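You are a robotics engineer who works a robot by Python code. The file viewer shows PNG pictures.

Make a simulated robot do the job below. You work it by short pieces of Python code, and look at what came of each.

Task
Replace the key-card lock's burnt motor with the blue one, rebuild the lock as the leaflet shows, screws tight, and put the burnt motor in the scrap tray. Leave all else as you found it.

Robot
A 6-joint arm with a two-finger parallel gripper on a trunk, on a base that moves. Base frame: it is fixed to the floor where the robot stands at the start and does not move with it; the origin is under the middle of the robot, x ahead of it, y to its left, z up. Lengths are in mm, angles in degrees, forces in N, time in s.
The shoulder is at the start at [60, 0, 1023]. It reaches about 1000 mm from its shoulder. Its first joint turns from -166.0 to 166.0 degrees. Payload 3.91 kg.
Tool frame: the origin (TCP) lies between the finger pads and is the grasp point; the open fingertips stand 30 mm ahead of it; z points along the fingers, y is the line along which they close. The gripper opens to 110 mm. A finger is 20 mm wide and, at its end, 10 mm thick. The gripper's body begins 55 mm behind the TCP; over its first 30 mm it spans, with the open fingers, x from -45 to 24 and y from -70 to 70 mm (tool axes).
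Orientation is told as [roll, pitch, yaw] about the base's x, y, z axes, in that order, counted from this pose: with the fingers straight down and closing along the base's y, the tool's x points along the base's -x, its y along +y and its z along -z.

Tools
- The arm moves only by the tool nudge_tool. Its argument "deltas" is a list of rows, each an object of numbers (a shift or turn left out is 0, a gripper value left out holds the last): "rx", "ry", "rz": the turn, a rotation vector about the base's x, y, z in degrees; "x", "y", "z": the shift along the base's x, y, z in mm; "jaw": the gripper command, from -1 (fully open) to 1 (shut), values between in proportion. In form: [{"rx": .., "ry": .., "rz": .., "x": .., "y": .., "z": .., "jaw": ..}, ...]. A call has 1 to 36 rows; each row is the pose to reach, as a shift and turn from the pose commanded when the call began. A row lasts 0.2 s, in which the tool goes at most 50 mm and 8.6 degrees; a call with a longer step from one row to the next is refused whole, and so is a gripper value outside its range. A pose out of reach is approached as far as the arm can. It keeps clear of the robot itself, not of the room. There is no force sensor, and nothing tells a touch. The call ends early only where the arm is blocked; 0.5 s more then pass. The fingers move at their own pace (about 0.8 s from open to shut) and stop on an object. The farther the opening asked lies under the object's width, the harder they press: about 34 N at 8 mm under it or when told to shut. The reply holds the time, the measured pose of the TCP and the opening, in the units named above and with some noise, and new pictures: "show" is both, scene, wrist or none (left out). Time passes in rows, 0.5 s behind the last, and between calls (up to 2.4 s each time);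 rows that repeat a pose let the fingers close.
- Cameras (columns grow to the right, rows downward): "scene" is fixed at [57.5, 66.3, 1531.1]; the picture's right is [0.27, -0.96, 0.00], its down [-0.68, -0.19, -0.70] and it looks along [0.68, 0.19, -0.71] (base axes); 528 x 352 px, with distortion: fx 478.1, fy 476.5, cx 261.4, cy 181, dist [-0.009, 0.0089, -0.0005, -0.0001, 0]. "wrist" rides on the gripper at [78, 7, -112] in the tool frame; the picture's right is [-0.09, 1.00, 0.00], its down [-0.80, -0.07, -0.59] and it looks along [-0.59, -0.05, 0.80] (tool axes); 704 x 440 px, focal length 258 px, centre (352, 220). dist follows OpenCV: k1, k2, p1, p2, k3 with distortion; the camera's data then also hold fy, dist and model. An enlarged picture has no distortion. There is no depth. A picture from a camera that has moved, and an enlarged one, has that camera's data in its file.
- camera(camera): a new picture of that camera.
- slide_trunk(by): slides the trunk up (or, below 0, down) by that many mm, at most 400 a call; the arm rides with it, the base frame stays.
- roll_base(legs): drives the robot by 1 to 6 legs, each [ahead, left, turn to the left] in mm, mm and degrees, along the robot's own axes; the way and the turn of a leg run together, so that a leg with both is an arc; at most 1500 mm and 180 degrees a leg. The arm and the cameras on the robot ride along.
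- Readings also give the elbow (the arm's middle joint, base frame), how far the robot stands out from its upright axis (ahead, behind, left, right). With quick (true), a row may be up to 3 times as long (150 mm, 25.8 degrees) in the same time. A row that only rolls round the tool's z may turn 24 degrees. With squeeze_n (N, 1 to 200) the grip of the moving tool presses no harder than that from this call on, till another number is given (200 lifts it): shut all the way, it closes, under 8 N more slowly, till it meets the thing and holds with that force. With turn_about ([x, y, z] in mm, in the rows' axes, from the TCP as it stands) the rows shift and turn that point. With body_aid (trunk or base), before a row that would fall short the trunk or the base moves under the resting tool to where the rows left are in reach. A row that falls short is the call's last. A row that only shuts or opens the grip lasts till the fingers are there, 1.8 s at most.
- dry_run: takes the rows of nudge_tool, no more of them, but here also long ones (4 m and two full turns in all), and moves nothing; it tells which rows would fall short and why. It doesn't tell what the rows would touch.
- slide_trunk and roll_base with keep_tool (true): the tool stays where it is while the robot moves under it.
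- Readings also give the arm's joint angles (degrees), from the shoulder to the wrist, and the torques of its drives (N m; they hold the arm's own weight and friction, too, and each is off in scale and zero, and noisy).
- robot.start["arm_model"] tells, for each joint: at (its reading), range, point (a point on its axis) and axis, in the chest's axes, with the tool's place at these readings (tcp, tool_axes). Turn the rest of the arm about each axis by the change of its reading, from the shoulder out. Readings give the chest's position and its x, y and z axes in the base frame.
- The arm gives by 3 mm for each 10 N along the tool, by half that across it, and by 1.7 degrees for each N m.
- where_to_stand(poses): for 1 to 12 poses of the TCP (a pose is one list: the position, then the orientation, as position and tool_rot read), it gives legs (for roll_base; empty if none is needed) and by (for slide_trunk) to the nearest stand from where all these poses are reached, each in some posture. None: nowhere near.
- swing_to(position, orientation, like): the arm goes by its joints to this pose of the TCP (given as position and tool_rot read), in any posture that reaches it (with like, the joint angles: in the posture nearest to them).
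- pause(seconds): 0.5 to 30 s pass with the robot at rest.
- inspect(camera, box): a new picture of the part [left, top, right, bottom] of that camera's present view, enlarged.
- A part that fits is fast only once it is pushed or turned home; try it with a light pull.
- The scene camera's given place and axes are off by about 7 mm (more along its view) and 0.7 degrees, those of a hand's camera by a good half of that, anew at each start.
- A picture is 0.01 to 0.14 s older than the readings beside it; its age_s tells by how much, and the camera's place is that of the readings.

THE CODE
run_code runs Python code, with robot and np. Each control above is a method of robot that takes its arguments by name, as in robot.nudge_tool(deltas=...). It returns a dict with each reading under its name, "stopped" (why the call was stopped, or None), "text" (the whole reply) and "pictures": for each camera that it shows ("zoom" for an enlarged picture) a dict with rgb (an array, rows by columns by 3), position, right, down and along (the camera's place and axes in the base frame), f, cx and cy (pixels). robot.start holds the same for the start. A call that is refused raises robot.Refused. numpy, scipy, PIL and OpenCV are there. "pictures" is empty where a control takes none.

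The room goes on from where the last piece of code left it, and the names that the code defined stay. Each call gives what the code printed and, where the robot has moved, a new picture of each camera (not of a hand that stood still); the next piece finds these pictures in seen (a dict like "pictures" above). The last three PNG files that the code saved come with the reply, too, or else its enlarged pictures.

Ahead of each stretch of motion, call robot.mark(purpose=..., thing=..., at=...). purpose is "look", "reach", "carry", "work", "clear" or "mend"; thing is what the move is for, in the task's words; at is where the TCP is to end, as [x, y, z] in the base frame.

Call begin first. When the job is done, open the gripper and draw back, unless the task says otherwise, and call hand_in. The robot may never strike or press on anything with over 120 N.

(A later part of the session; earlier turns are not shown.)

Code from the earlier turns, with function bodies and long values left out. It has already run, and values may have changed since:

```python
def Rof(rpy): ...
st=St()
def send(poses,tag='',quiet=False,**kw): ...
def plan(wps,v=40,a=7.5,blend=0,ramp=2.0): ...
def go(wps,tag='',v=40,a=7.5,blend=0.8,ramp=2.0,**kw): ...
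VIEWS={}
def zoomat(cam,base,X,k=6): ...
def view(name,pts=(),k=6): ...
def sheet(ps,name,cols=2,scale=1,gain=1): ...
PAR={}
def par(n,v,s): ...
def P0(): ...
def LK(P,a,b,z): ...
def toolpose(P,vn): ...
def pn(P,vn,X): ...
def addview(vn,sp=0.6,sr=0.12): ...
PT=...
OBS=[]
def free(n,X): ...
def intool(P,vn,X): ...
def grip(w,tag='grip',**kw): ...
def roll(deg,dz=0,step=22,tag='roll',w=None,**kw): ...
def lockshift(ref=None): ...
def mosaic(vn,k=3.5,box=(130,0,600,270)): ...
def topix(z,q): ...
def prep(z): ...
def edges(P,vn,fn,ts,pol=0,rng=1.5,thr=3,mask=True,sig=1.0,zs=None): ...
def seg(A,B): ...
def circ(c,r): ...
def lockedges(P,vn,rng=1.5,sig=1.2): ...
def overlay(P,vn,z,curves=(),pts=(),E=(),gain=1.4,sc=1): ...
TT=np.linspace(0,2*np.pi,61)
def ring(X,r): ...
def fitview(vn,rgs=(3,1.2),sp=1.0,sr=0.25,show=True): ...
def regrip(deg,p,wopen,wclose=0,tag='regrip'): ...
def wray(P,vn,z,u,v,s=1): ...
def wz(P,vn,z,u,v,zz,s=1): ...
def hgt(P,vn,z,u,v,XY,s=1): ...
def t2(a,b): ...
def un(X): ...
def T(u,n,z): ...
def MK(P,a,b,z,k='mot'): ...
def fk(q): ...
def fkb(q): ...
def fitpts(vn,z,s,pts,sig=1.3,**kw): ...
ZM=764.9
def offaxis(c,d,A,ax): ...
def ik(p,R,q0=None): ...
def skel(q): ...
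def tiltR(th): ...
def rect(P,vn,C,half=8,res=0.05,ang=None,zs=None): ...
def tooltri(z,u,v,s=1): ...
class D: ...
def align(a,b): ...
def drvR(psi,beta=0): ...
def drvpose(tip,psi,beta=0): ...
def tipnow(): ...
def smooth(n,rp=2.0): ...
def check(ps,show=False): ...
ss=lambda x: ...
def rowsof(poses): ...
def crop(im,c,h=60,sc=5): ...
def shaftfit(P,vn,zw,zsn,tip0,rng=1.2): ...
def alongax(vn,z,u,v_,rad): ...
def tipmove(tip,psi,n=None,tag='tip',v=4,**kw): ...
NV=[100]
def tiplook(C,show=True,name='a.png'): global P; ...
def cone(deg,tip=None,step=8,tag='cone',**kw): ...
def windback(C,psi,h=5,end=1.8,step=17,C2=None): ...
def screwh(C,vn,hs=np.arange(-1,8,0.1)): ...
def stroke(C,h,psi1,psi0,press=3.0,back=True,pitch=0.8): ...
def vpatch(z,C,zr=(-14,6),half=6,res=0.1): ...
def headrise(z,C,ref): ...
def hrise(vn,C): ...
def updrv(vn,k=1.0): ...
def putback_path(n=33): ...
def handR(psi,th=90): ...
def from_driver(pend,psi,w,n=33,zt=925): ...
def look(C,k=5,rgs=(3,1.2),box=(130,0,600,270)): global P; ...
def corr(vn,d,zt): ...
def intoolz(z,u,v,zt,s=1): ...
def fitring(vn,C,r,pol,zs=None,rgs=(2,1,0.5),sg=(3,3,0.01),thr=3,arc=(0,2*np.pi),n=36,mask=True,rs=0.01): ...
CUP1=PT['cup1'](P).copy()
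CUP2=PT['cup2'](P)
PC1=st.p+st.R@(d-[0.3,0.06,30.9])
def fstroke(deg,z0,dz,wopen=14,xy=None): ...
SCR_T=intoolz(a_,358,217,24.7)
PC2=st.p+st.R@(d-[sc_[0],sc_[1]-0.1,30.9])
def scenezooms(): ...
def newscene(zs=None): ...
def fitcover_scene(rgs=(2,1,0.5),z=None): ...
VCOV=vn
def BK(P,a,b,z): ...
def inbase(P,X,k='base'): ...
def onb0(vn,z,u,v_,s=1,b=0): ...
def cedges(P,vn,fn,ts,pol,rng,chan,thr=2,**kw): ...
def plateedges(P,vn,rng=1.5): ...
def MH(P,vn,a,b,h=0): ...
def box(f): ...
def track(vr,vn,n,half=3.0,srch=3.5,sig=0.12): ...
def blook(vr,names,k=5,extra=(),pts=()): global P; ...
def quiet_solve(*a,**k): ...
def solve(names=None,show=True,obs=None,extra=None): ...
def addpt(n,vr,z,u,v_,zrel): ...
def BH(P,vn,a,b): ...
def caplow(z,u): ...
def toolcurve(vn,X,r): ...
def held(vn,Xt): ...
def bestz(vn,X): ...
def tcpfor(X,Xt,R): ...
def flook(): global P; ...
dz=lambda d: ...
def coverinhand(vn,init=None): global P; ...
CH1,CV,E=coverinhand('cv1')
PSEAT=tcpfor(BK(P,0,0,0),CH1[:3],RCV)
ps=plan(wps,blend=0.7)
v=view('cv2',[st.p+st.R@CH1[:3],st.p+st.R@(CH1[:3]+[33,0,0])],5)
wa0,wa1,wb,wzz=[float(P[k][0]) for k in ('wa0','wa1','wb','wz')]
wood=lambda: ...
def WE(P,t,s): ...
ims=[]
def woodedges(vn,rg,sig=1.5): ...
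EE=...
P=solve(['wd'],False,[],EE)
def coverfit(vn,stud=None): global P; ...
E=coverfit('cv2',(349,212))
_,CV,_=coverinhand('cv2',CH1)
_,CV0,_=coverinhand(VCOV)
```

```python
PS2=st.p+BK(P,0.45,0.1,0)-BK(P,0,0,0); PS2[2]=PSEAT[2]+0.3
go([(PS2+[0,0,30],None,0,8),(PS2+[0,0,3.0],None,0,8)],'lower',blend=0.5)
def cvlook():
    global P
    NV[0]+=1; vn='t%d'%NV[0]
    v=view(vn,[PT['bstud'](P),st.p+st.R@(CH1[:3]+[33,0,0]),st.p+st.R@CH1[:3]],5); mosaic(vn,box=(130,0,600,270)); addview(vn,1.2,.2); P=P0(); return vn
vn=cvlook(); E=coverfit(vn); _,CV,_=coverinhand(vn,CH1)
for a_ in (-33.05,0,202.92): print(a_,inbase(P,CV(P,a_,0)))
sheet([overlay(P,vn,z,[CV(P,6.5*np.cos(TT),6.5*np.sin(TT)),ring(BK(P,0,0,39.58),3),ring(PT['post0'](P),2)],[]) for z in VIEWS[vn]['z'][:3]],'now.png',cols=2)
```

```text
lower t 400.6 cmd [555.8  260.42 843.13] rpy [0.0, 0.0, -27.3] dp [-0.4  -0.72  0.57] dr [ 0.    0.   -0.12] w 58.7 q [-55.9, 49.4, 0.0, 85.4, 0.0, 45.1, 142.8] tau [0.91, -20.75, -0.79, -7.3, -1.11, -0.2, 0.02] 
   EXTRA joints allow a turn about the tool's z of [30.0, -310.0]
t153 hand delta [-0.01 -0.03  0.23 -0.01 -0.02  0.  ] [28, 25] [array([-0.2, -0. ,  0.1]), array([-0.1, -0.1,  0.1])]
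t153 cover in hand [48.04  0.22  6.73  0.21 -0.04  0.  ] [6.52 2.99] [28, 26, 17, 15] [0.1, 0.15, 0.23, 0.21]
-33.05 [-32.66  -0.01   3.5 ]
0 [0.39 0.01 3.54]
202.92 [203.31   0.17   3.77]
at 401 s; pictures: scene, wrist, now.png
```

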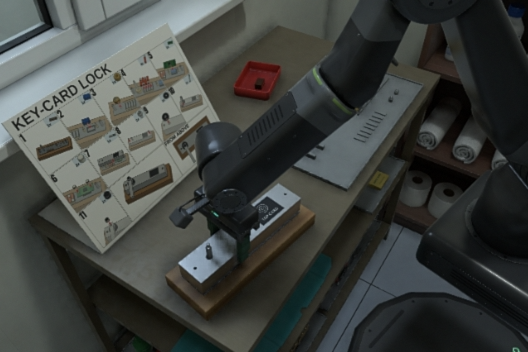

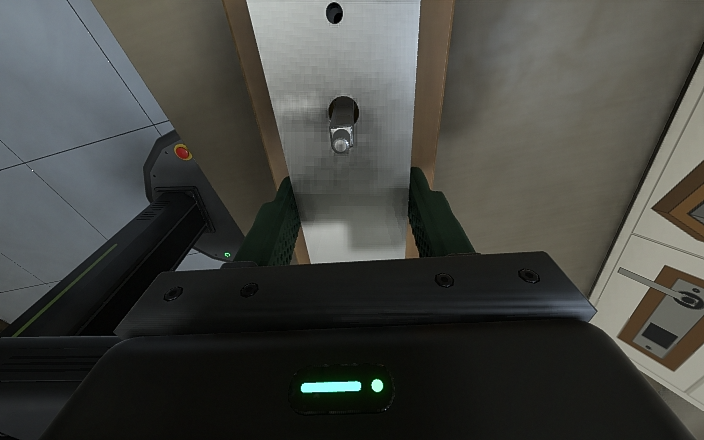

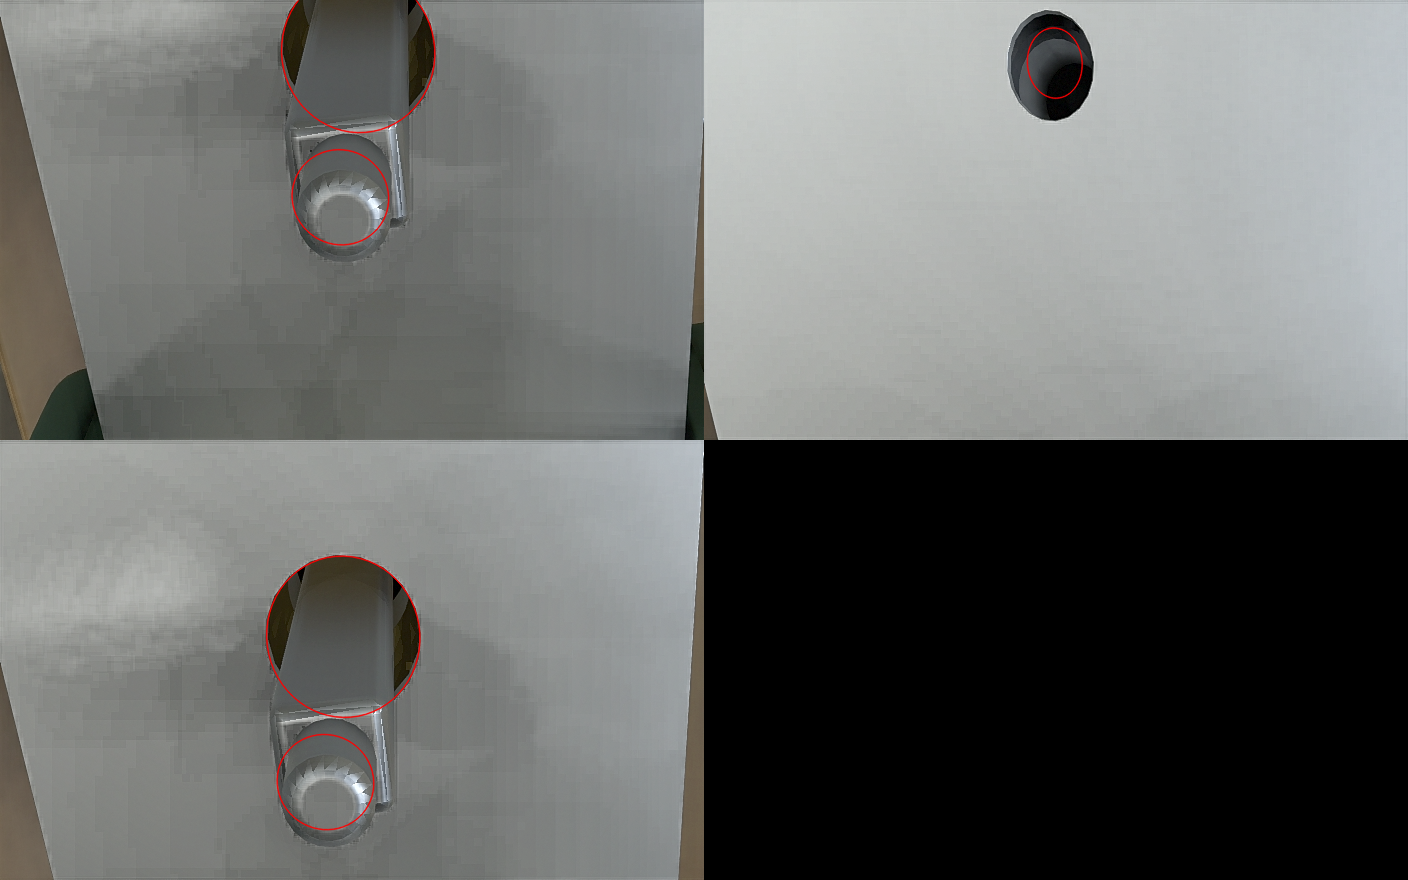

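```python
E=coverfit(vn,(344,217)); _,CV,_=coverinhand(vn,CH1)
for a_ in (-33.05,0,202.92): print(a_,inbase(P,CV(P,a_,0)))
zs=VIEWS[vn]['z']
z0_,u0=bestz(VCOV,PT['post0'](P)) if False else (None,None)
ims=[crop(overlay(P,vn,zs[1],[ring(PT['post0'](P),r_) for r_ in (2,3.0)],[],gain=2),topix(zs[1],pn(P,vn,PT['post0'](P))),75,4),
     crop(overlay(P,vn,zs[0],[ring(BK(P,0,0,39.58),r_) for r_ in (1.5,3.0)],[],gain=1.2),(344,190),100,3)]
for z in VIEWS[VCOV]['z']:
    u=topix(z,pn(P,VCOV,PT['post0'](P)))
    if 30<u[0]<670 and 10<u[1]<400: ims.append(crop(overlay(P,VCOV,z,[],[],gain=2),u,int(75*z['f']/zs[1]['f']),4*zs[1]['f']/z['f'])); break
for z in VIEWS[VCOV]['z']:
    u=topix(z,pn(P,VCOV,PT['bstud'](P)))
    if 90<u[0]<610 and 130<u[1]<380: ims.append(crop(overlay(P,VCOV,z,[ring(BK(P,0,0,39.58),r_) for r_ in (1.5,3.0)],[],gain=1.2),u-[0,20],int(100*z['f']/zs[1]['f']),3*zs[1]['f']/z['f'])); break
sheet(ims,'now.png',cols=2)
```

```text
t153 hand delta [-1.14  0.47  0.22  0.05 -0.06  0.01] [27, 25] [array([-0.2,  0.1,  0.2]), array([-0. , -0. ,  0.1])]
t153 cover in hand [48.04  0.22  6.73  0.21 -0.04  0.  ] [6.52 2.99] [28, 26, 17, 15] [0.1, 0.15, 0.23, 0.21]
-33.05 [-33.88  -0.09   3.5 ]
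0 [-0.83 -0.06  3.54]
202.92 [202.09   0.13   3.76]
at 401 s; pictures: now.png
```

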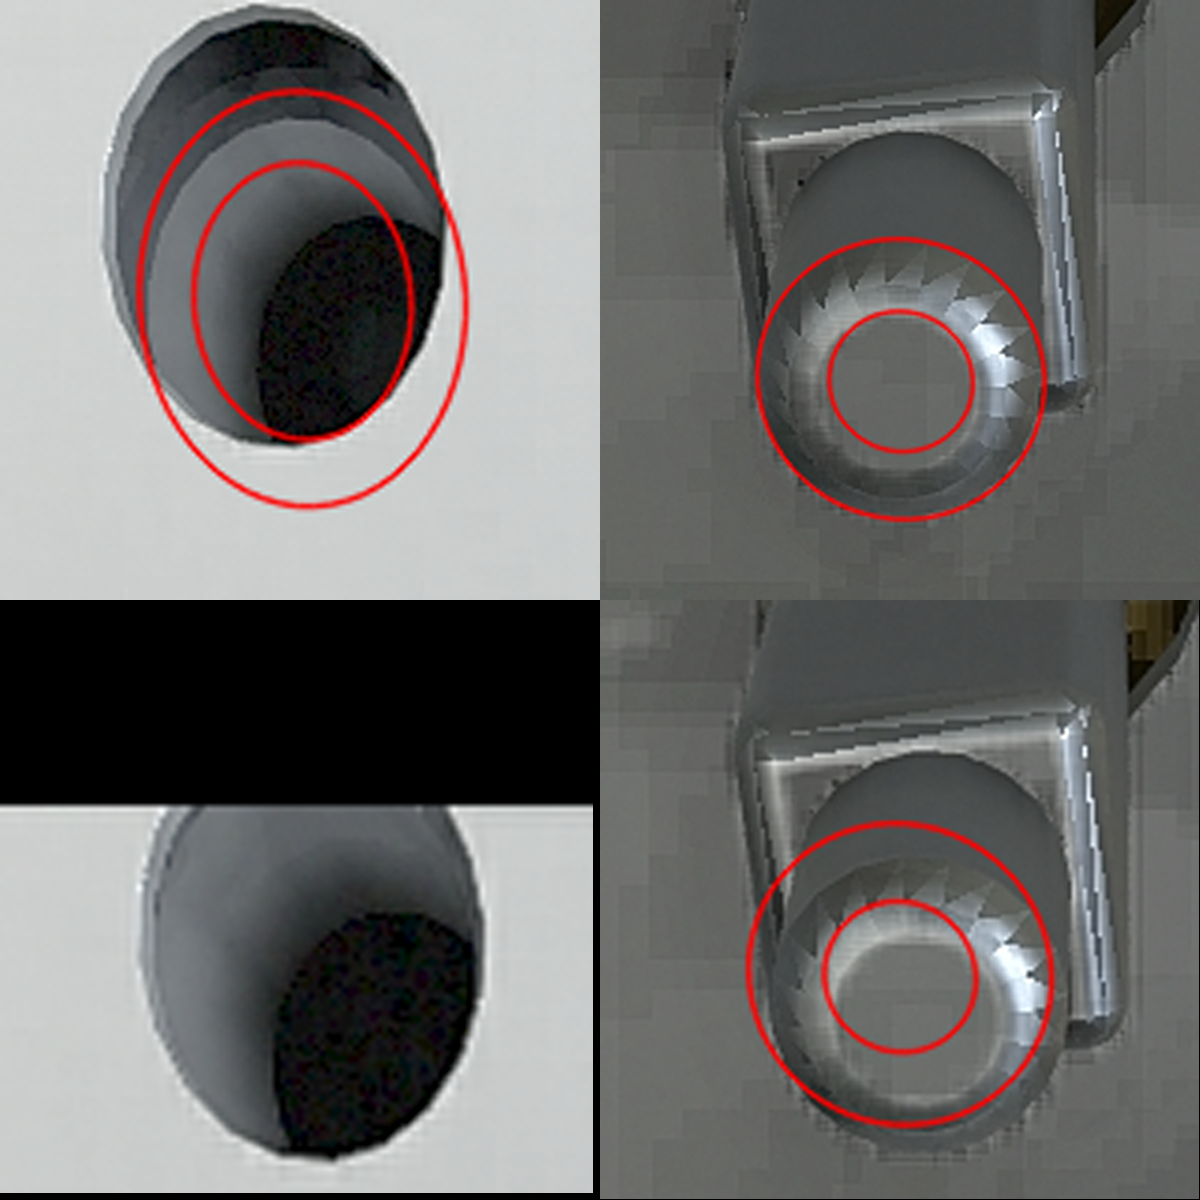

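```python
PS3=st.p+BK(P,0.95,0.05,0)-BK(P,0,0,0); zs_=st.p[2]-3.6
send([(np.r_[PS3[:2],zs_+h],st.R,0) for h in (2.8,1.5,0.2,-1.2)],'seat')
vn=cvlook(); E=coverfit(vn); _,CV,_=coverinhand(vn,CH1)
zs=VIEWS[vn]['z']
def studfit(vn):
    c=fitring(vn,PT['bstud'](P)-[0,0,1.6],3.0,0,rgs=(2.5,1,0.5),thr=1.0,arc=(-1.3,1.3),n=16,mask=False); return c
sheet([overlay(P,vn,z,[CV(P,6.5*np.cos(TT),6.5*np.sin(TT)),ring(BK(P,0,0,39.58),1.5),ring(PT['post0'](P),2.85)],[]) for z in zs[:3]],'now.png',cols=2)
for a_ in (-33.05,0,202.92): print(a_,inbase(P,CV(P,a_,0)))
```

```text
seat t 401.5 cmd [556.67 260.03 838.33] rpy [0.0, 0.0, -27.3] dp [-1.17 -0.23  2.87] dr [ 0.    0.   -0.12] w 58.7 q [-55.9, 49.8, 0.0, 85.6, 0.0, 44.5, 142.8] tau [1.06, -18.26, -0.9, -7.03, -1.04, -0.22, 0.07] 
   EXTRA joints allow a turn about the tool's z of [30.0, -310.0]
t154 hand delta [-0.12 -0.23  1.2  -0.01  0.01  0.02] [26, 24] [array([-0.3,  0.1,  0.2]), array([-0.1, -0. ,  0.1])]
t154 cover in hand [48.03  0.22  6.69  0.22  0.01 -0.01] [6.52 3.  ] [28, 27, 17, 16] [0.09, 0.22, 0.22, 0.26]
-33.05 [-31.71  -0.2   -0.21]
0 [ 1.34 -0.17 -0.22]
202.92 [204.26  -0.01  -0.28]
at 402 s; pictures: scene, wrist, now.png
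```

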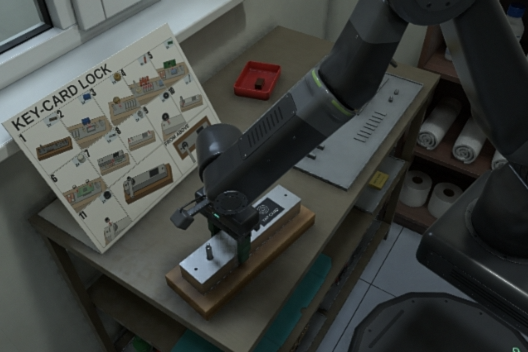

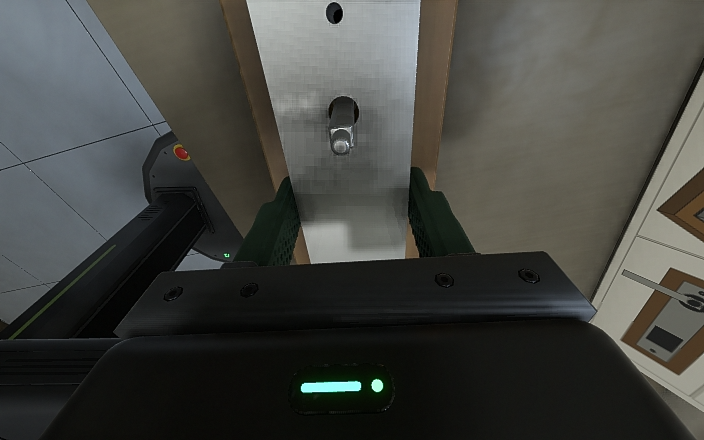

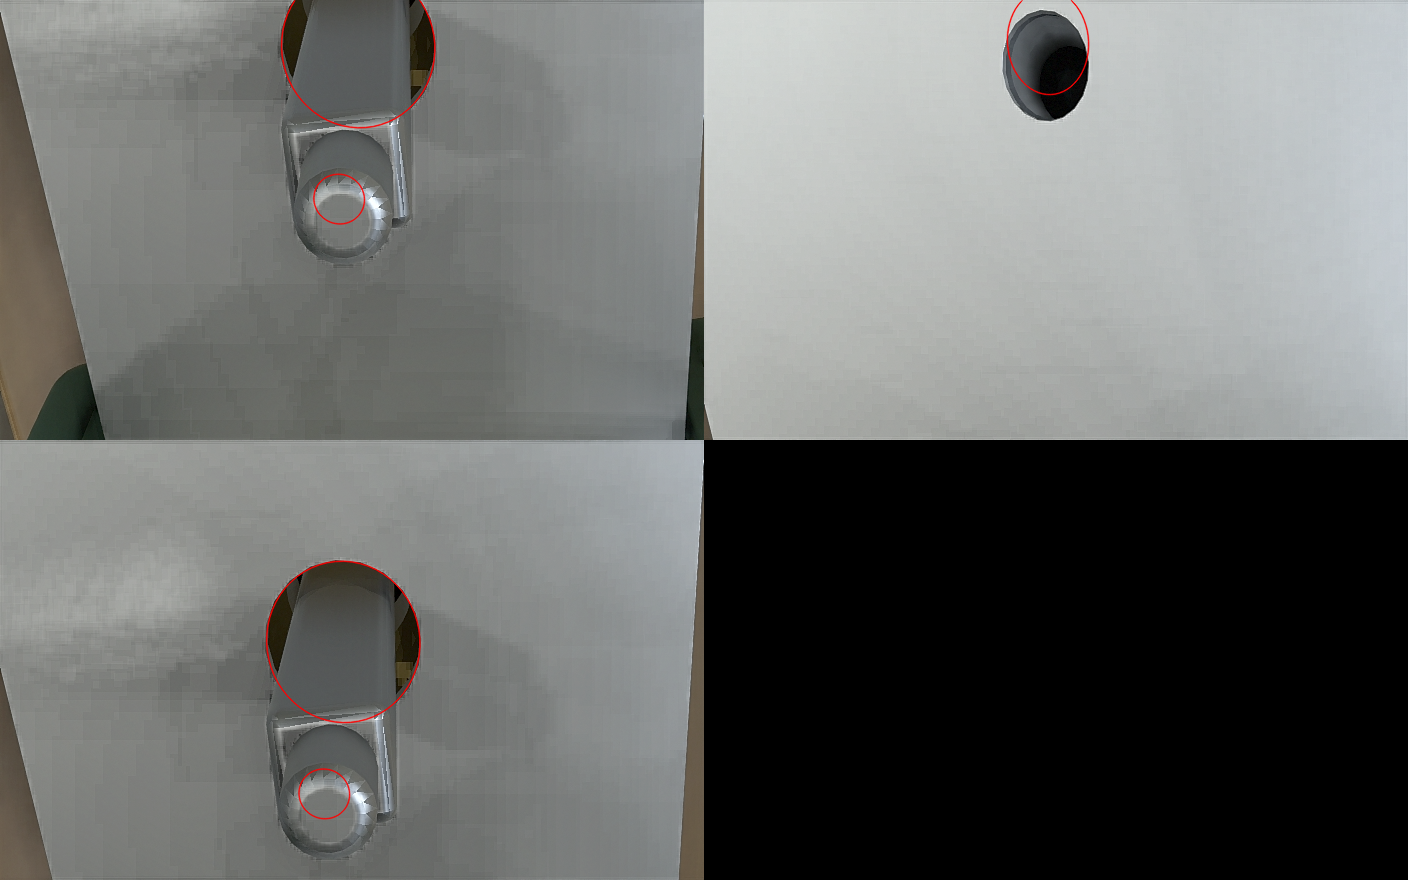

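```python
E=coverfit(vn,(343,219)); _,CV,_=coverinhand(vn,CH1)
for a_ in (-33.05,0,202.92): print(a_,inbase(P,CV(P,a_,0)))
u=topix(zs[1],pn(P,vn,CV(P,-33.05,0)))
ims=[crop(overlay(P,vn,zs[1],[ring(PT['post0'](P),2.85)],[],gain=2),u,75,4)]
cand=[(k,v) for k,v in VIEWS.items() if 'r' in v and 'v_'+k in P and 225<v['r']['time_s']<256]
print([(k,np.round(v['p'],1),v['r']['time_s']) for k,v in cand])
ims.append(crop(overlay(P,vn,zs[1],[],[],gain=2),u,75,4))
sheet(ims,'now.png',cols=2)
```

```text
t154 hand delta [-1.25  0.26  1.22  0.04 -0.04  0.01] [27, 24] [array([-0.2, -0. ,  0.1]), array([-0.1, -0.1,  0.1])]
t154 cover in hand [48.03  0.22  6.69  0.22  0.01 -0.01] [6.52 3.  ] [28, 27, 17, 16] [0.09, 0.22, 0.22, 0.26]
-33.05 [-32.93  -0.27  -0.21]
0 [ 0.12 -0.25 -0.21]
202.92 [203.04  -0.11  -0.21]
[('t126', array([484.3, 296.5, 864.4]), 228.2), ('t127', array([484.3, 296.5, 866.2]), 237.0), ('t128', array([484.3, 296.5, 870.2]), 237.9), ('v36', array([1202.1,   -1.5,  822.1]), 244.9), ('t129', array([558.1, 260.2, 841.1]), 254.5), ('t130', array([558.1, 260.2, 841.1]), 255.6)]
at 402 s; pictures: now.png
```

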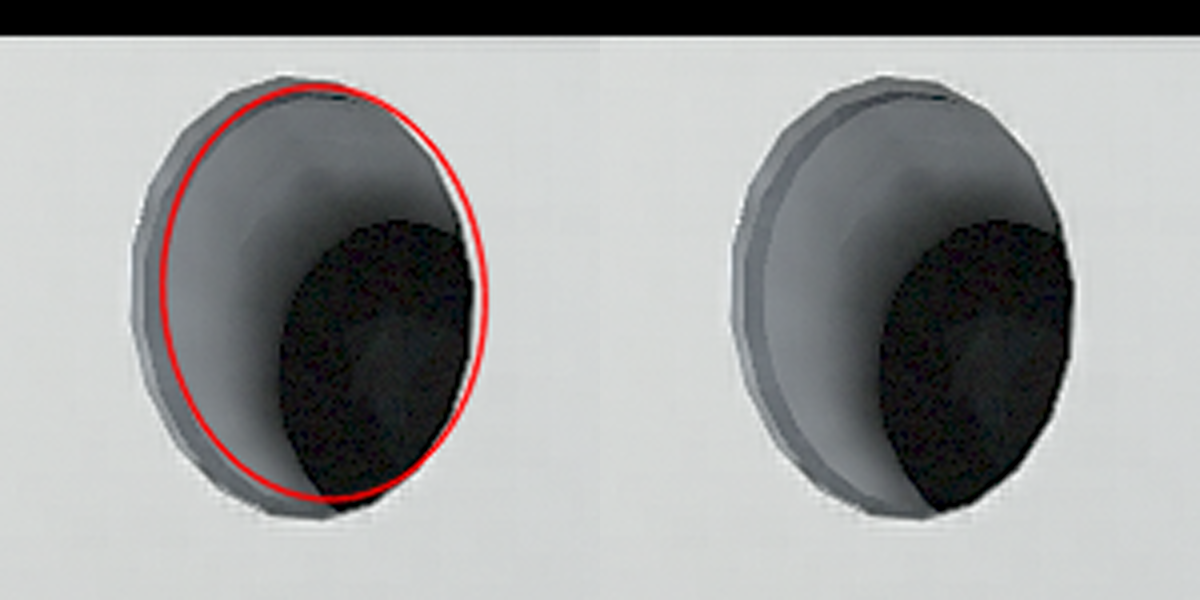

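```python
robot.mark(purpose='work',thing='cover',at=list(map(float,np.r_[PS3[:2],zs_])))
send([(np.r_[PS3[:2],zs_+h],st.R,0) for h in (-3.5,-5.5,-5.5,-2.5,-0.8)]+[(np.r_[PS3[:2],zs_-0.8],st.R,74)],'press+open')
vn=cvlook(); E=coverfit(vn); _,CV,_=coverinhand(vn,CH1)
zs=VIEWS[vn]['z']; u=topix(zs[1],pn(P,vn,CV(P,-33.05,0)))
print([np.round(inbase(P,CV(P,a_,0)),2) for a_ in (-33.05,0,202.92)])
im0=crop(overlay(P,vn,zs[1],[],[],gain=2),u,55,4)
print(CUP1,CUP2,PC1,PC2,SCR_T)
robot.mark(purpose='reach',thing='first screw in its cup',at=list(map(float,PC1)))
wps=[(st.p+[0,0,42],None,72,20),(np.array([1110,35,868]),98,24,44),(PC1+[0,0,34],108,22,28),(PC1+[0,0,11],108,22,12)]
ps=plan(wps,blend=0.8,a=8); check(ps)
send(ps,'screw1')
v=view('sc1',[CUP1+[0,0,4]],6); addview('sc1',1.2,.2); P=P0()
sheet([overlay(P,'sc1',v['z'][0],[ring(CUP1+[0,0,4],4.5)]),im0],'now.png',cols=2)
```

```text
press+open t 403.0 cmd [556.67 260.03 838.73] rpy [0.0, -0.1, -27.3] dp [-0.57 -1.43  1.87] dr [-0.05 -0.09 -0.12] w 73.7 q [-55.9, 49.9, 0.0, 85.5, 0.0, 44.5, 142.8] tau [0.3, -19.24, -0.77, -6.92, -0.94, -0.4, 0.08] 
   EXTRA joints allow a turn about the tool's z of [30.0, -310.0]
t155 hand delta [-0.21 -0.41 -0.17 -0.04 -0.04  0.02] [29, 25] [array([-0.2, -0. ,  0.1]), array([-0.1,  0.1,  0.1])]
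t155 cover in hand [47.76  0.39  5.66  0.22  0.09  0.1 ] [6.52 2.99] [32, 31, 17, 16] [0.06, 0.19, 0.16, 0.24]
[array([-31.43,  -0.22,  -0.19]), array([ 1.62, -0.2 , -0.21]), array([204.54,  -0.05,  -0.32])]
[1164.02   10.75  773.36] [1201.81   -1.59  773.36] [1164.13   11.32  804.72] [1201.27   -2.57  804.36] [-0.14  0.31 24.7 ]
rows 25 max step [36.7  7.7] qmin [-55.69  36.54   0.    85.17   0.08  36.66 -72.08] qmax [ 23.55  52.08   0.   106.69   0.18  48.28 142.38] max dq [ 5.33  2.4   0.    3.96  0.01  2.19 13.02]
screw1 t 409.1 cmd [1164.13   11.32  815.72] rpy [0.2, 0.0, 107.9] dp [-1.43 -1.12  2.98] dr [-0.06  0.19 -0.1 ] w 22.8 q [23.4, 51.5, 0.0, 87.9, 0.0, 40.7, -71.7] tau [0.25, -19.4, -0.9, -5.92, -0.85, -0.32, 0.1] 
   EXTRA joints allow a turn about the tool's z of [240.0, -100.0]
at 409 s; pictures: scene, wrist, now.png
```

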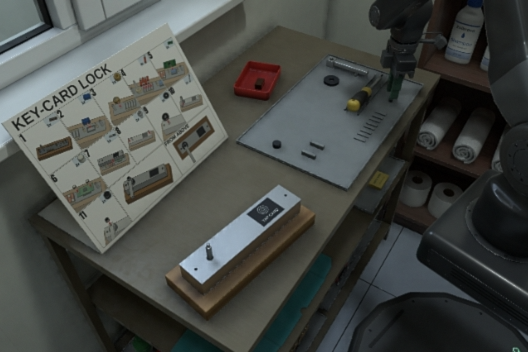

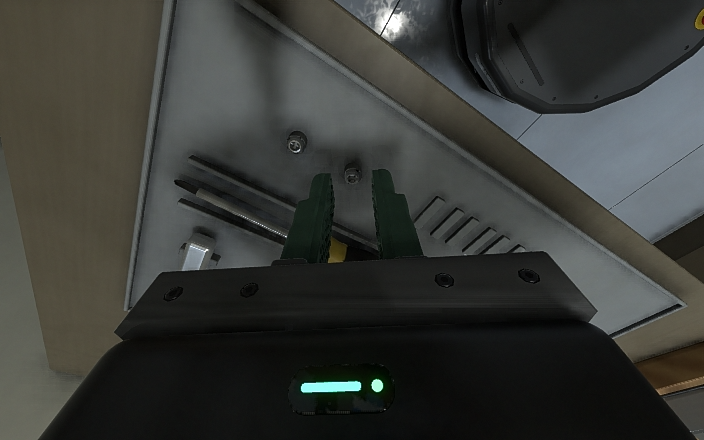

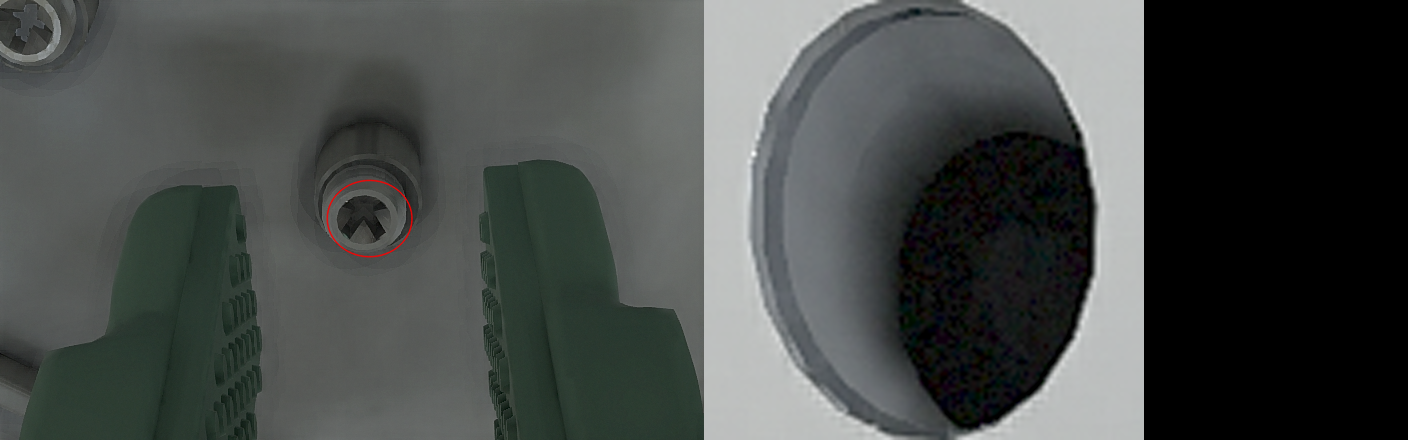

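```python
z=v['z'][0]; z2=zoomat('wrist',v['base'],CUP2+[0,0,4],6); v['z'].append(z2)
ims=[]
for zz_,C in ((z,CUP1),(z2,CUP2)):
    u=topix(zz_,pn(P,'sc1',C))
    ims.append(crop(overlay(P,'sc1',zz_,[],gain=2),u,85,4))
for zz_,C in ((z,CUP1),(z2,CUP2)):
    u=topix(zz_,pn(P,'sc1',C)); print(np.round(u))
    ims.append(crop(overlay(P,'sc1',zz_,[ring(C,5.8),ring(np.r_[C[:2],ZM],5.8),ring(C+[0,0,4],4.5)],gain=2),u,85,4))
sheet(ims,'now.png',cols=2)
```

```text
[369. 202.]
[364. 193.]
at 409 s; pictures: now.png
```

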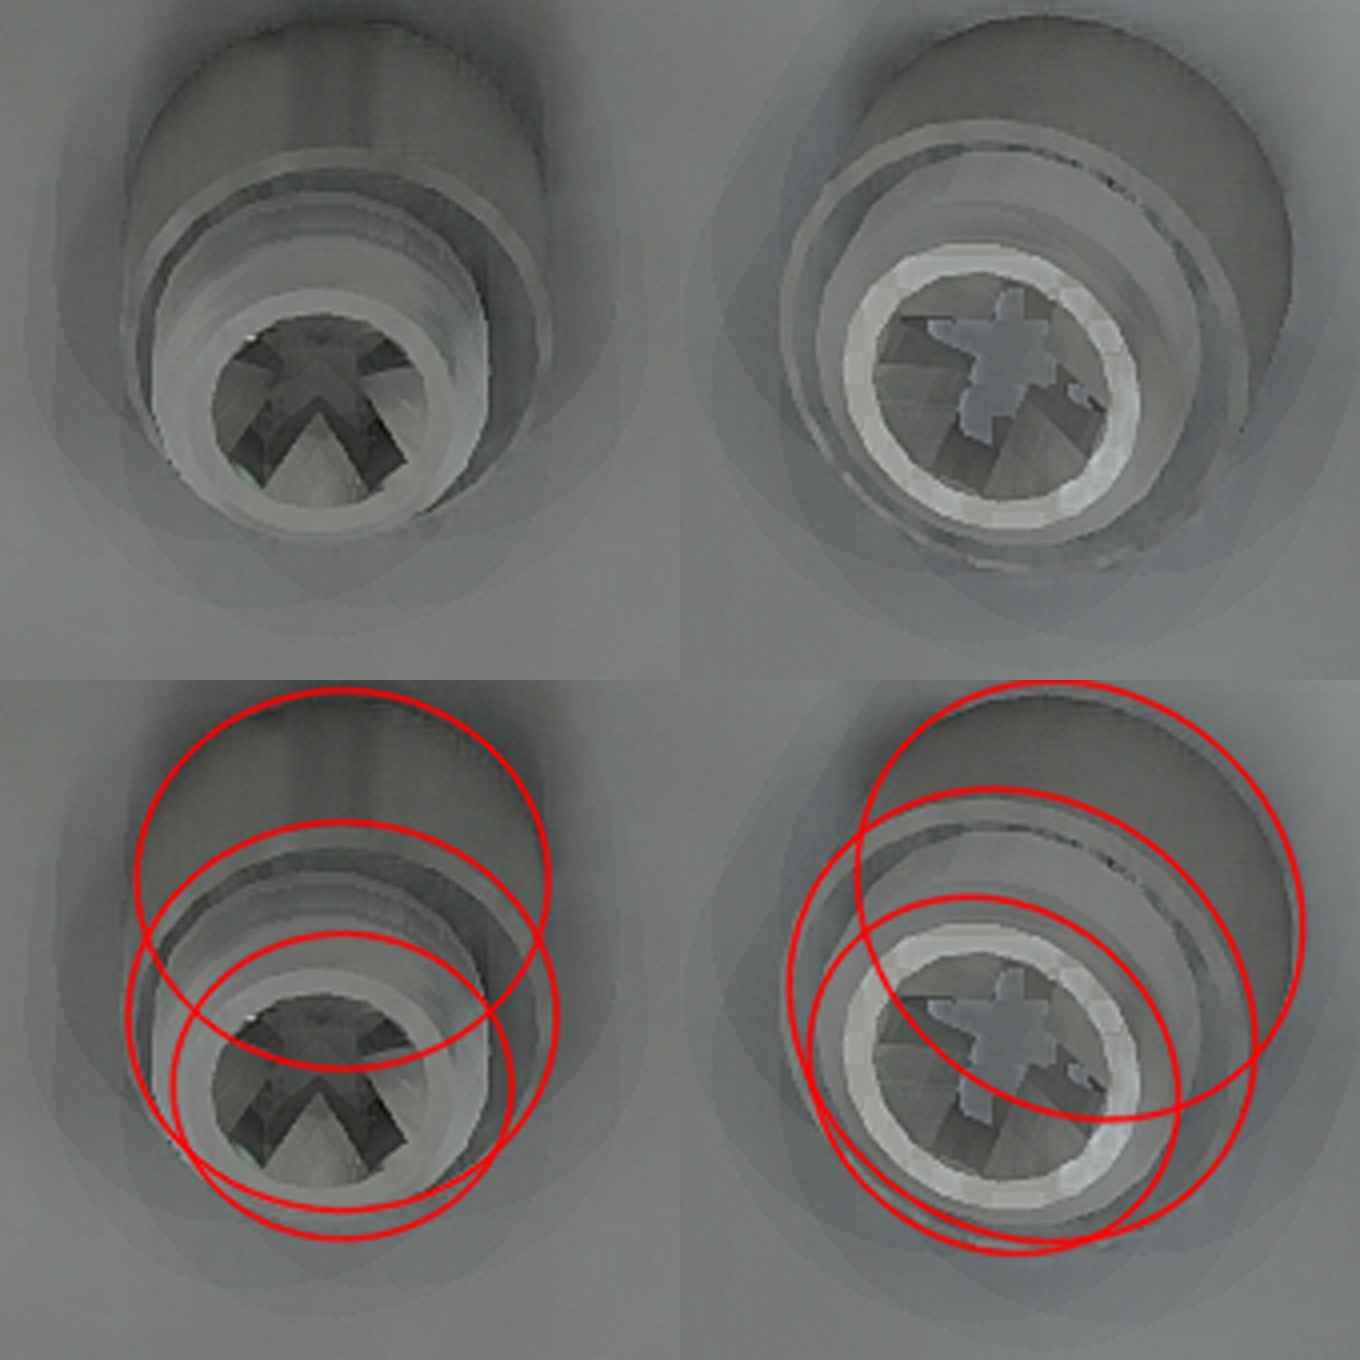

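```python
Cc=wz(P,'sc1',z,369+(338-340)/4-0.2,202+(341-340)/4,CUP1[2]); Hh=wz(P,'sc1',z,369+(320-340)/4,202+(412-340)/4,CUP1[2]+3.3)
print(Cc,Hh,intool(P,'sc1',Cc),intool(P,'sc1',Hh))
G=(Cc+Hh)/2; G[2]=CUP1[2]+30-0.5
send([(G+[0,0,h],st.R,w_) for h,w_ in ((10,14),(7,10.6),(5,10.6),(3,10.6),(1.2,10.6),(0,10.6))],'down')
v=view('sc1b',[CUP1+[0,0,4]],6); addview('sc1b',1.2,.2); P=P0(); zb=v['z'][0]
grip(0)
v=view('sc1c',[CUP1+[0,0,4]],6); addview('sc1c',1.2,.2); P=P0(); zc=v['z'][0]
sheet([crop(overlay(P,k,z_,[],gain=2),topix(z_,pn(P,k,CUP1)),110,3) for k,z_ in (('sc1b',zb),('sc1c',zc))],'now.png',cols=2)
```

```text
[1164.09   10.85  773.36] [1164.43   11.38  776.66] [ 0.43  0.18 42.36] [ 0.03 -0.31 39.06]
down t 410.5 cmd [1164.26   11.12  802.86] rpy [0.2, 0.0, 107.9] dp [-0.26 -0.52  2.54] dr [-0.06  0.19 -0.1 ] w 10.6 q [23.5, 53.1, 0.0, 87.6, 0.1, 39.4, -71.8] tau [0.69, -18.52, -0.94, -5.78, -0.65, -0.14, 0.04] 
   EXTRA joints allow a turn about the tool's z of [240.0, -100.0]
grip t 411.0 cmd [1164.26   11.12  802.86] rpy [0.3, 0.0, 107.9] dp [-0.46 -0.52  2.54] dr [-0.09  0.29 -0.1 ] w 7.9 q [23.5, 53.1, 0.0, 87.5, 0.1, 39.6, -71.9] tau [0.34, -18.18, -0.79, -6.29, -0.78, -0.47, 0.09] 
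   EXTRA joints allow a turn about the tool's z of [240.0, -100.0]
at 411 s; pictures: scene, wrist, now.png
```

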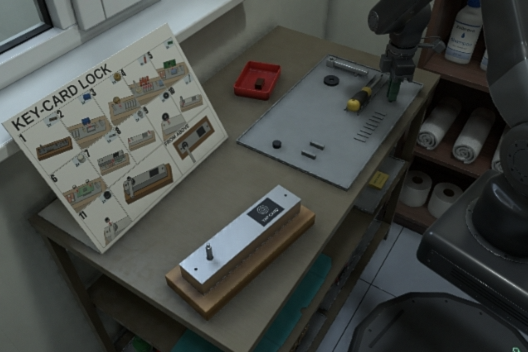

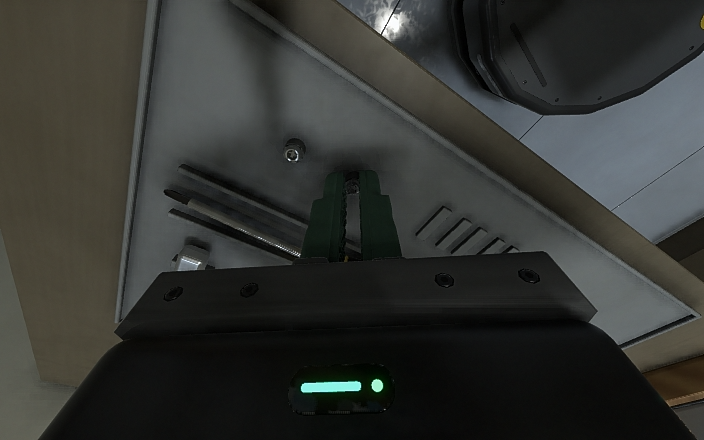

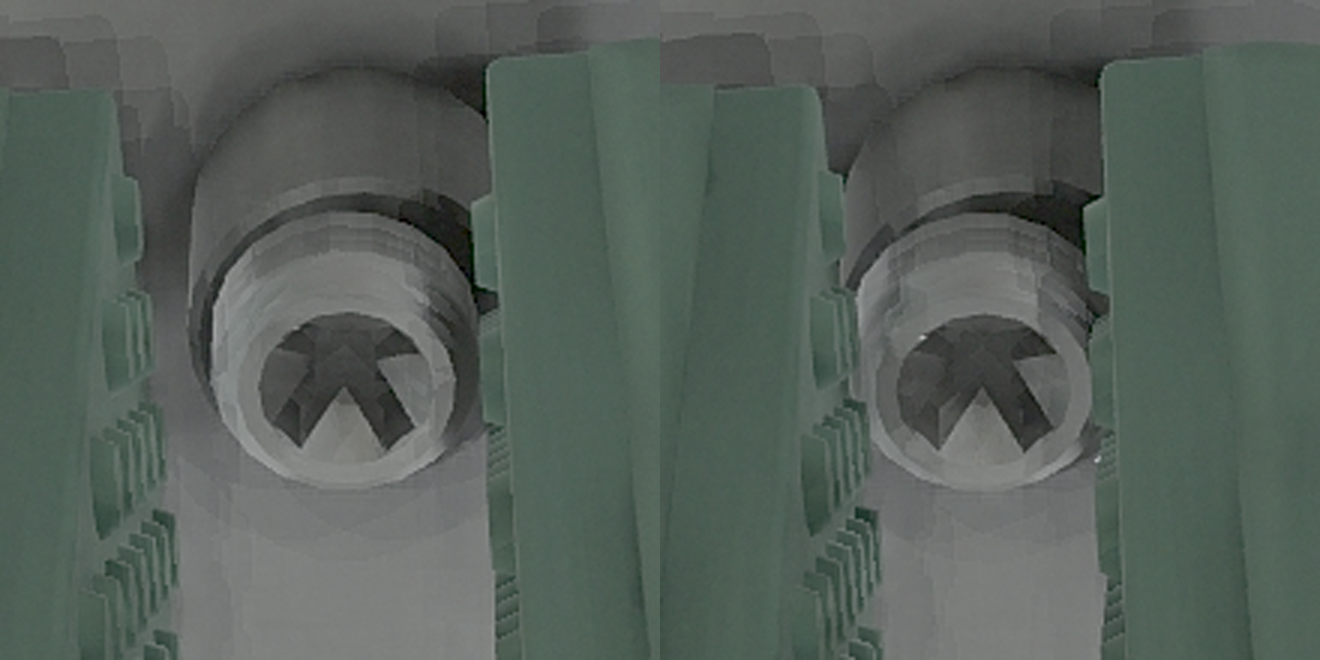

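```python
newscene(); PAR['lock'][0][:]=P['base']; P=P0(); P=fitcover_scene(z=833.06); print('base',P['base'])
robot.mark(purpose='carry',thing='first screw to the far hole of the cover',at=list(map(float,BK(P,202.92,0,35))))
send([(st.p+[0,0,h],st.R,0) for h in (2,6,12,18)],'lift')
v=view('sc1d',[st.p-[0,0,29]],6); addview('sc1d',1.2,.2); P=P0(); zc=v['z'][0]
ST=np.array([0,0,27.6])
u=topix(zc,pn(P,'sc1d',st.p-[0,0,30])); print(np.round(u))
sheet([crop(overlay(P,'sc1d',zc,c_,gain=2),u,80,4) for c_ in ([],[toolcurve('sc1d',ST,3.65),toolcurve('sc1d',ST+[0,0,4],4.5),toolcurve('sc1d',ST+[0,0,11],2)])],'now.png',cols=2)
```

```text
cover [513.29 282.35 833.06 -27.4 ] vs start [ 0.1   0.59  0.   -0.32] [40, 12, 40, 12, 8, 8, 8, 8] 0.02
base [512.8  282.69 833.06 -27.43]
lift t 412.1 cmd [1164.26   11.12  820.86] rpy [0.3, 0.0, 107.9] dp [-1.16  0.98  2.04] dr [-0.09  0.29 -0.1 ] w 7.9 q [23.3, 50.9, 0.0, 87.7, 0.1, 41.6, -71.7] tau [0.32, -19.31, -0.89, -6.55, -0.9, -0.17, 0.09] 
   EXTRA joints allow a turn about the tool's z of [240.0, -100.0]
[373. 232.]
at 412 s; pictures: scene, wrist, now.png
```

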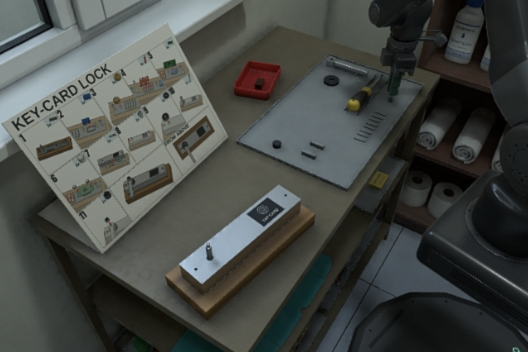

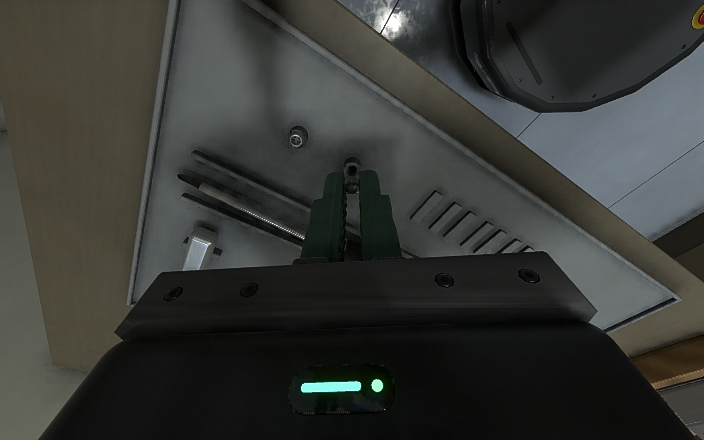

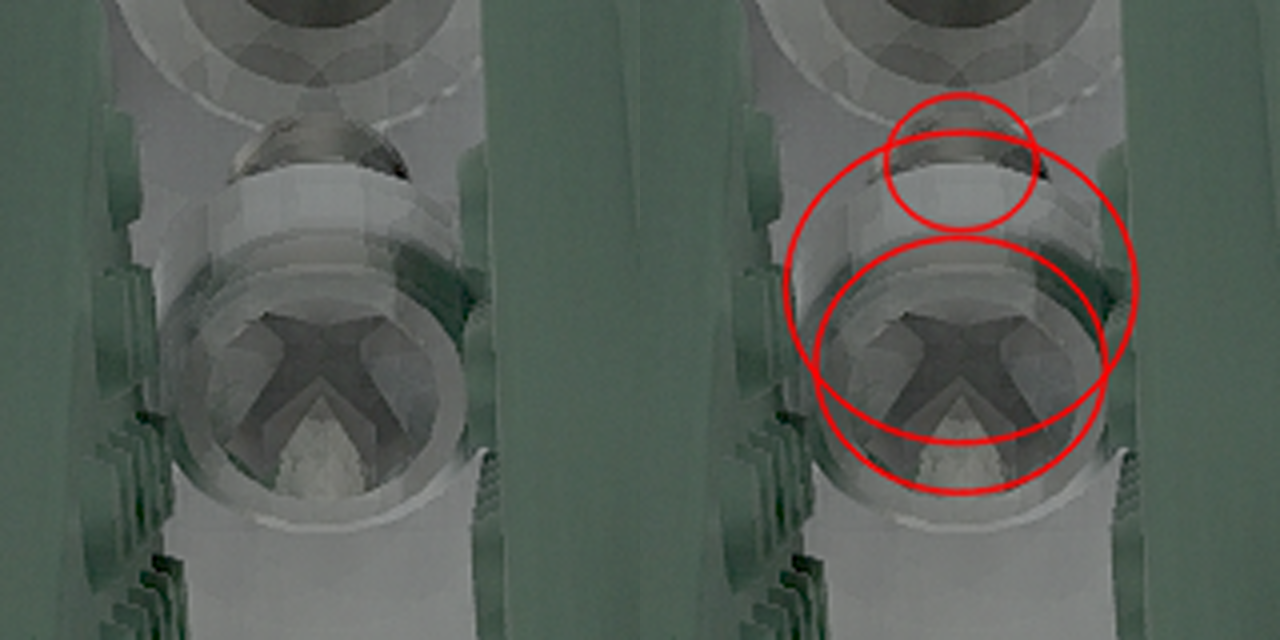

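```python
ST=intoolz(zc,373+(322-320)/4,232+(397-320)/4,26.9); print(ST)
H1=LK(P,202.85,0.1,0); H0=LK(P,-33.15,0.25,0)
YI=242.6; RI=Rof([0,0,YI])
PH=tcpfor(H1,[ST[0],ST[1],41.5],RI); print(PH)
wps=[(st.p+[-10,5,45],120,0,25),(PH+[45,-18,26],228,0,44),(PH+[0,0,16],YI,0,22),(PH,YI,0,9)]
ps=plan(wps,blend=0.8,a=8); check(ps); send(ps,'carry')
vn,d=look(H1,6)
z=VIEWS[vn]['z'][0]; u=topix(z,pn(P,vn,st.p-[0,0,34]))
sheet([crop(overlay(P,vn,z,c_,gain=1.6),u,80,4) for c_ in ([],[toolcurve(vn,ST,3.65),toolcurve(vn,ST+[0,0,4],4.5),toolcurve(vn,ST+[0,0,11],2),ring(H1,3)])],'now.png',cols=2)
```

```text
[-0.53  0.05 26.9 ]
[693.62 189.56 874.56]
rows 22 max step [32.   7.8] qmin [ -42.48   33.18    0.     87.35    0.12   38.28 -140.64] qmax [ 23.43  50.8    0.   107.88   0.17  45.03 -73.49] max dq [4.76 2.6  0.   3.28 0.01 1.76 5.11]
carry t 417.7 cmd [693.62 189.56 874.56] rpy [0.1, 0.2, -117.4] dp [-1.22 -0.56  0.44] dr [ 0.13 -0.18 -0.  ] w 7.9 q [-42.9, 38.3, 0.0, 102.4, -0.3, 39.4, -139.9] tau [0.59, -15.02, -0.89, -5.87, -0.88, -0.2, 0.07] 
   EXTRA joints allow a turn about the tool's z of [310.0, -30.0]
t156 hand delta [-1.25  0.2  -0.79 -0.1  -0.11  0.14] n [22, 3, 22, 7, 7, 8, 8] target in tool [-0.1   1.14 40.71]
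at 418 s; pictures: scene, wrist, now.png
```

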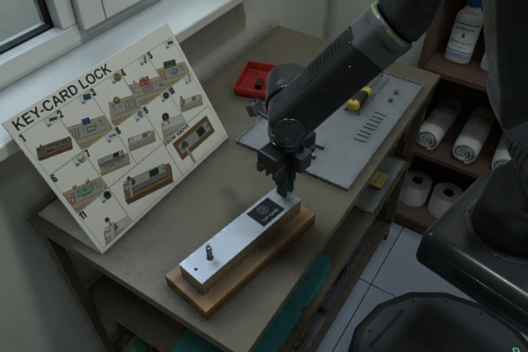

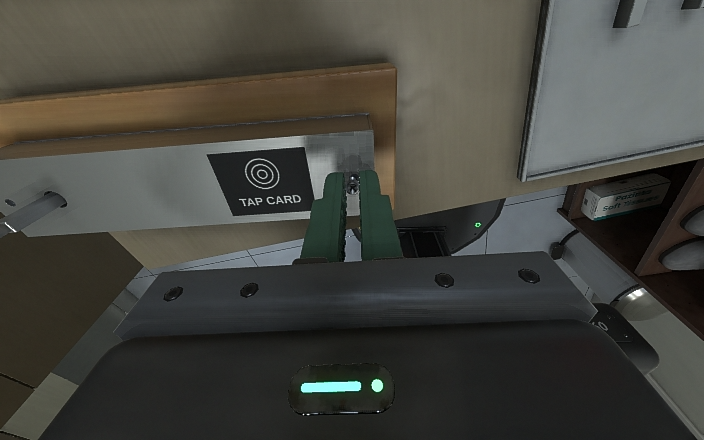

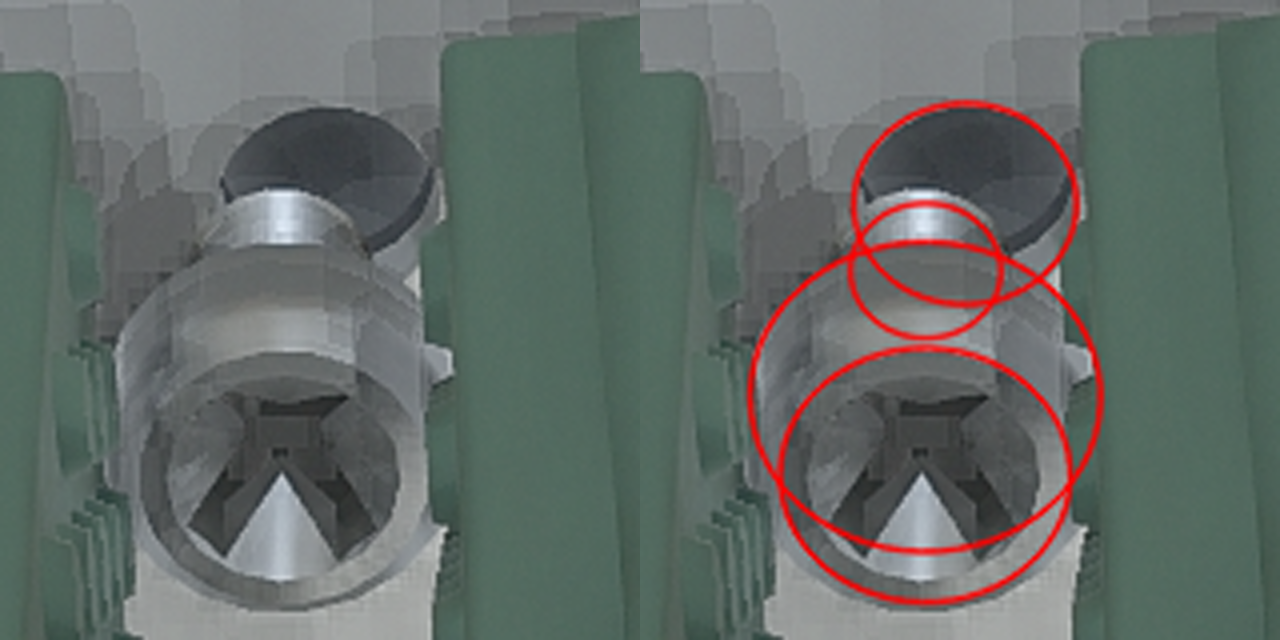

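```python
ST=np.array([-0.55,-0.05,26.9]); dd=np.array([-0.2,1.2,40.71])
PI=st.p+st.R@(dd-[ST[0],ST[1],ST[2]+4+2.9]); print(PI)
send([(PI+[0,0,h],st.R,0) for h in (6.6,5.5,3.5,1.5,0,-0.8)],'insert')
def slook(H,sc=4,h=80):
    vn,d=look(H,6); z=VIEWS[vn]['z'][0]; u=topix(z,pn(P,vn,H+[0,0,4])); return vn,d,z,u
vn,d,z,u=slook(H1)
print('head top',toolpose(P,vn)[0][2]-ST[2]-833.06)
sheet([crop(overlay(P,vn,z,c_,gain=1.6),u,80,4) for c_ in ([],[toolcurve(vn,ST,3.65),toolcurve(vn,ST+[0,0,4],4.5),ring(H1,3)])],'now.png',cols=2)
```

```text
[694.89 189.3  867.65]
insert t 418.9 cmd [694.89 189.3  866.85] rpy [0.1, 0.1, -117.4] dp [-0.29 -2.4   2.05] dr [ 0.04 -0.13 -0.  ] w 7.9 q [-42.7, 39.3, 0.0, 102.6, -0.3, 38.1, -140.2] tau [0.78, -15.82, -0.94, -5.78, -0.85, -0.38, 0.04] 
   EXTRA joints allow a turn about the tool's z of [310.0, -30.0]
t157 hand delta [-1.28 -0.13 -0.9  -0.12 -0.16  0.17] n [21, 4, 21, 8, 7, 8, 8] target in tool [-0.15 -0.25 32.89]
head top 5.989450943513134
at 419 s; pictures: scene, wrist, now.png
```

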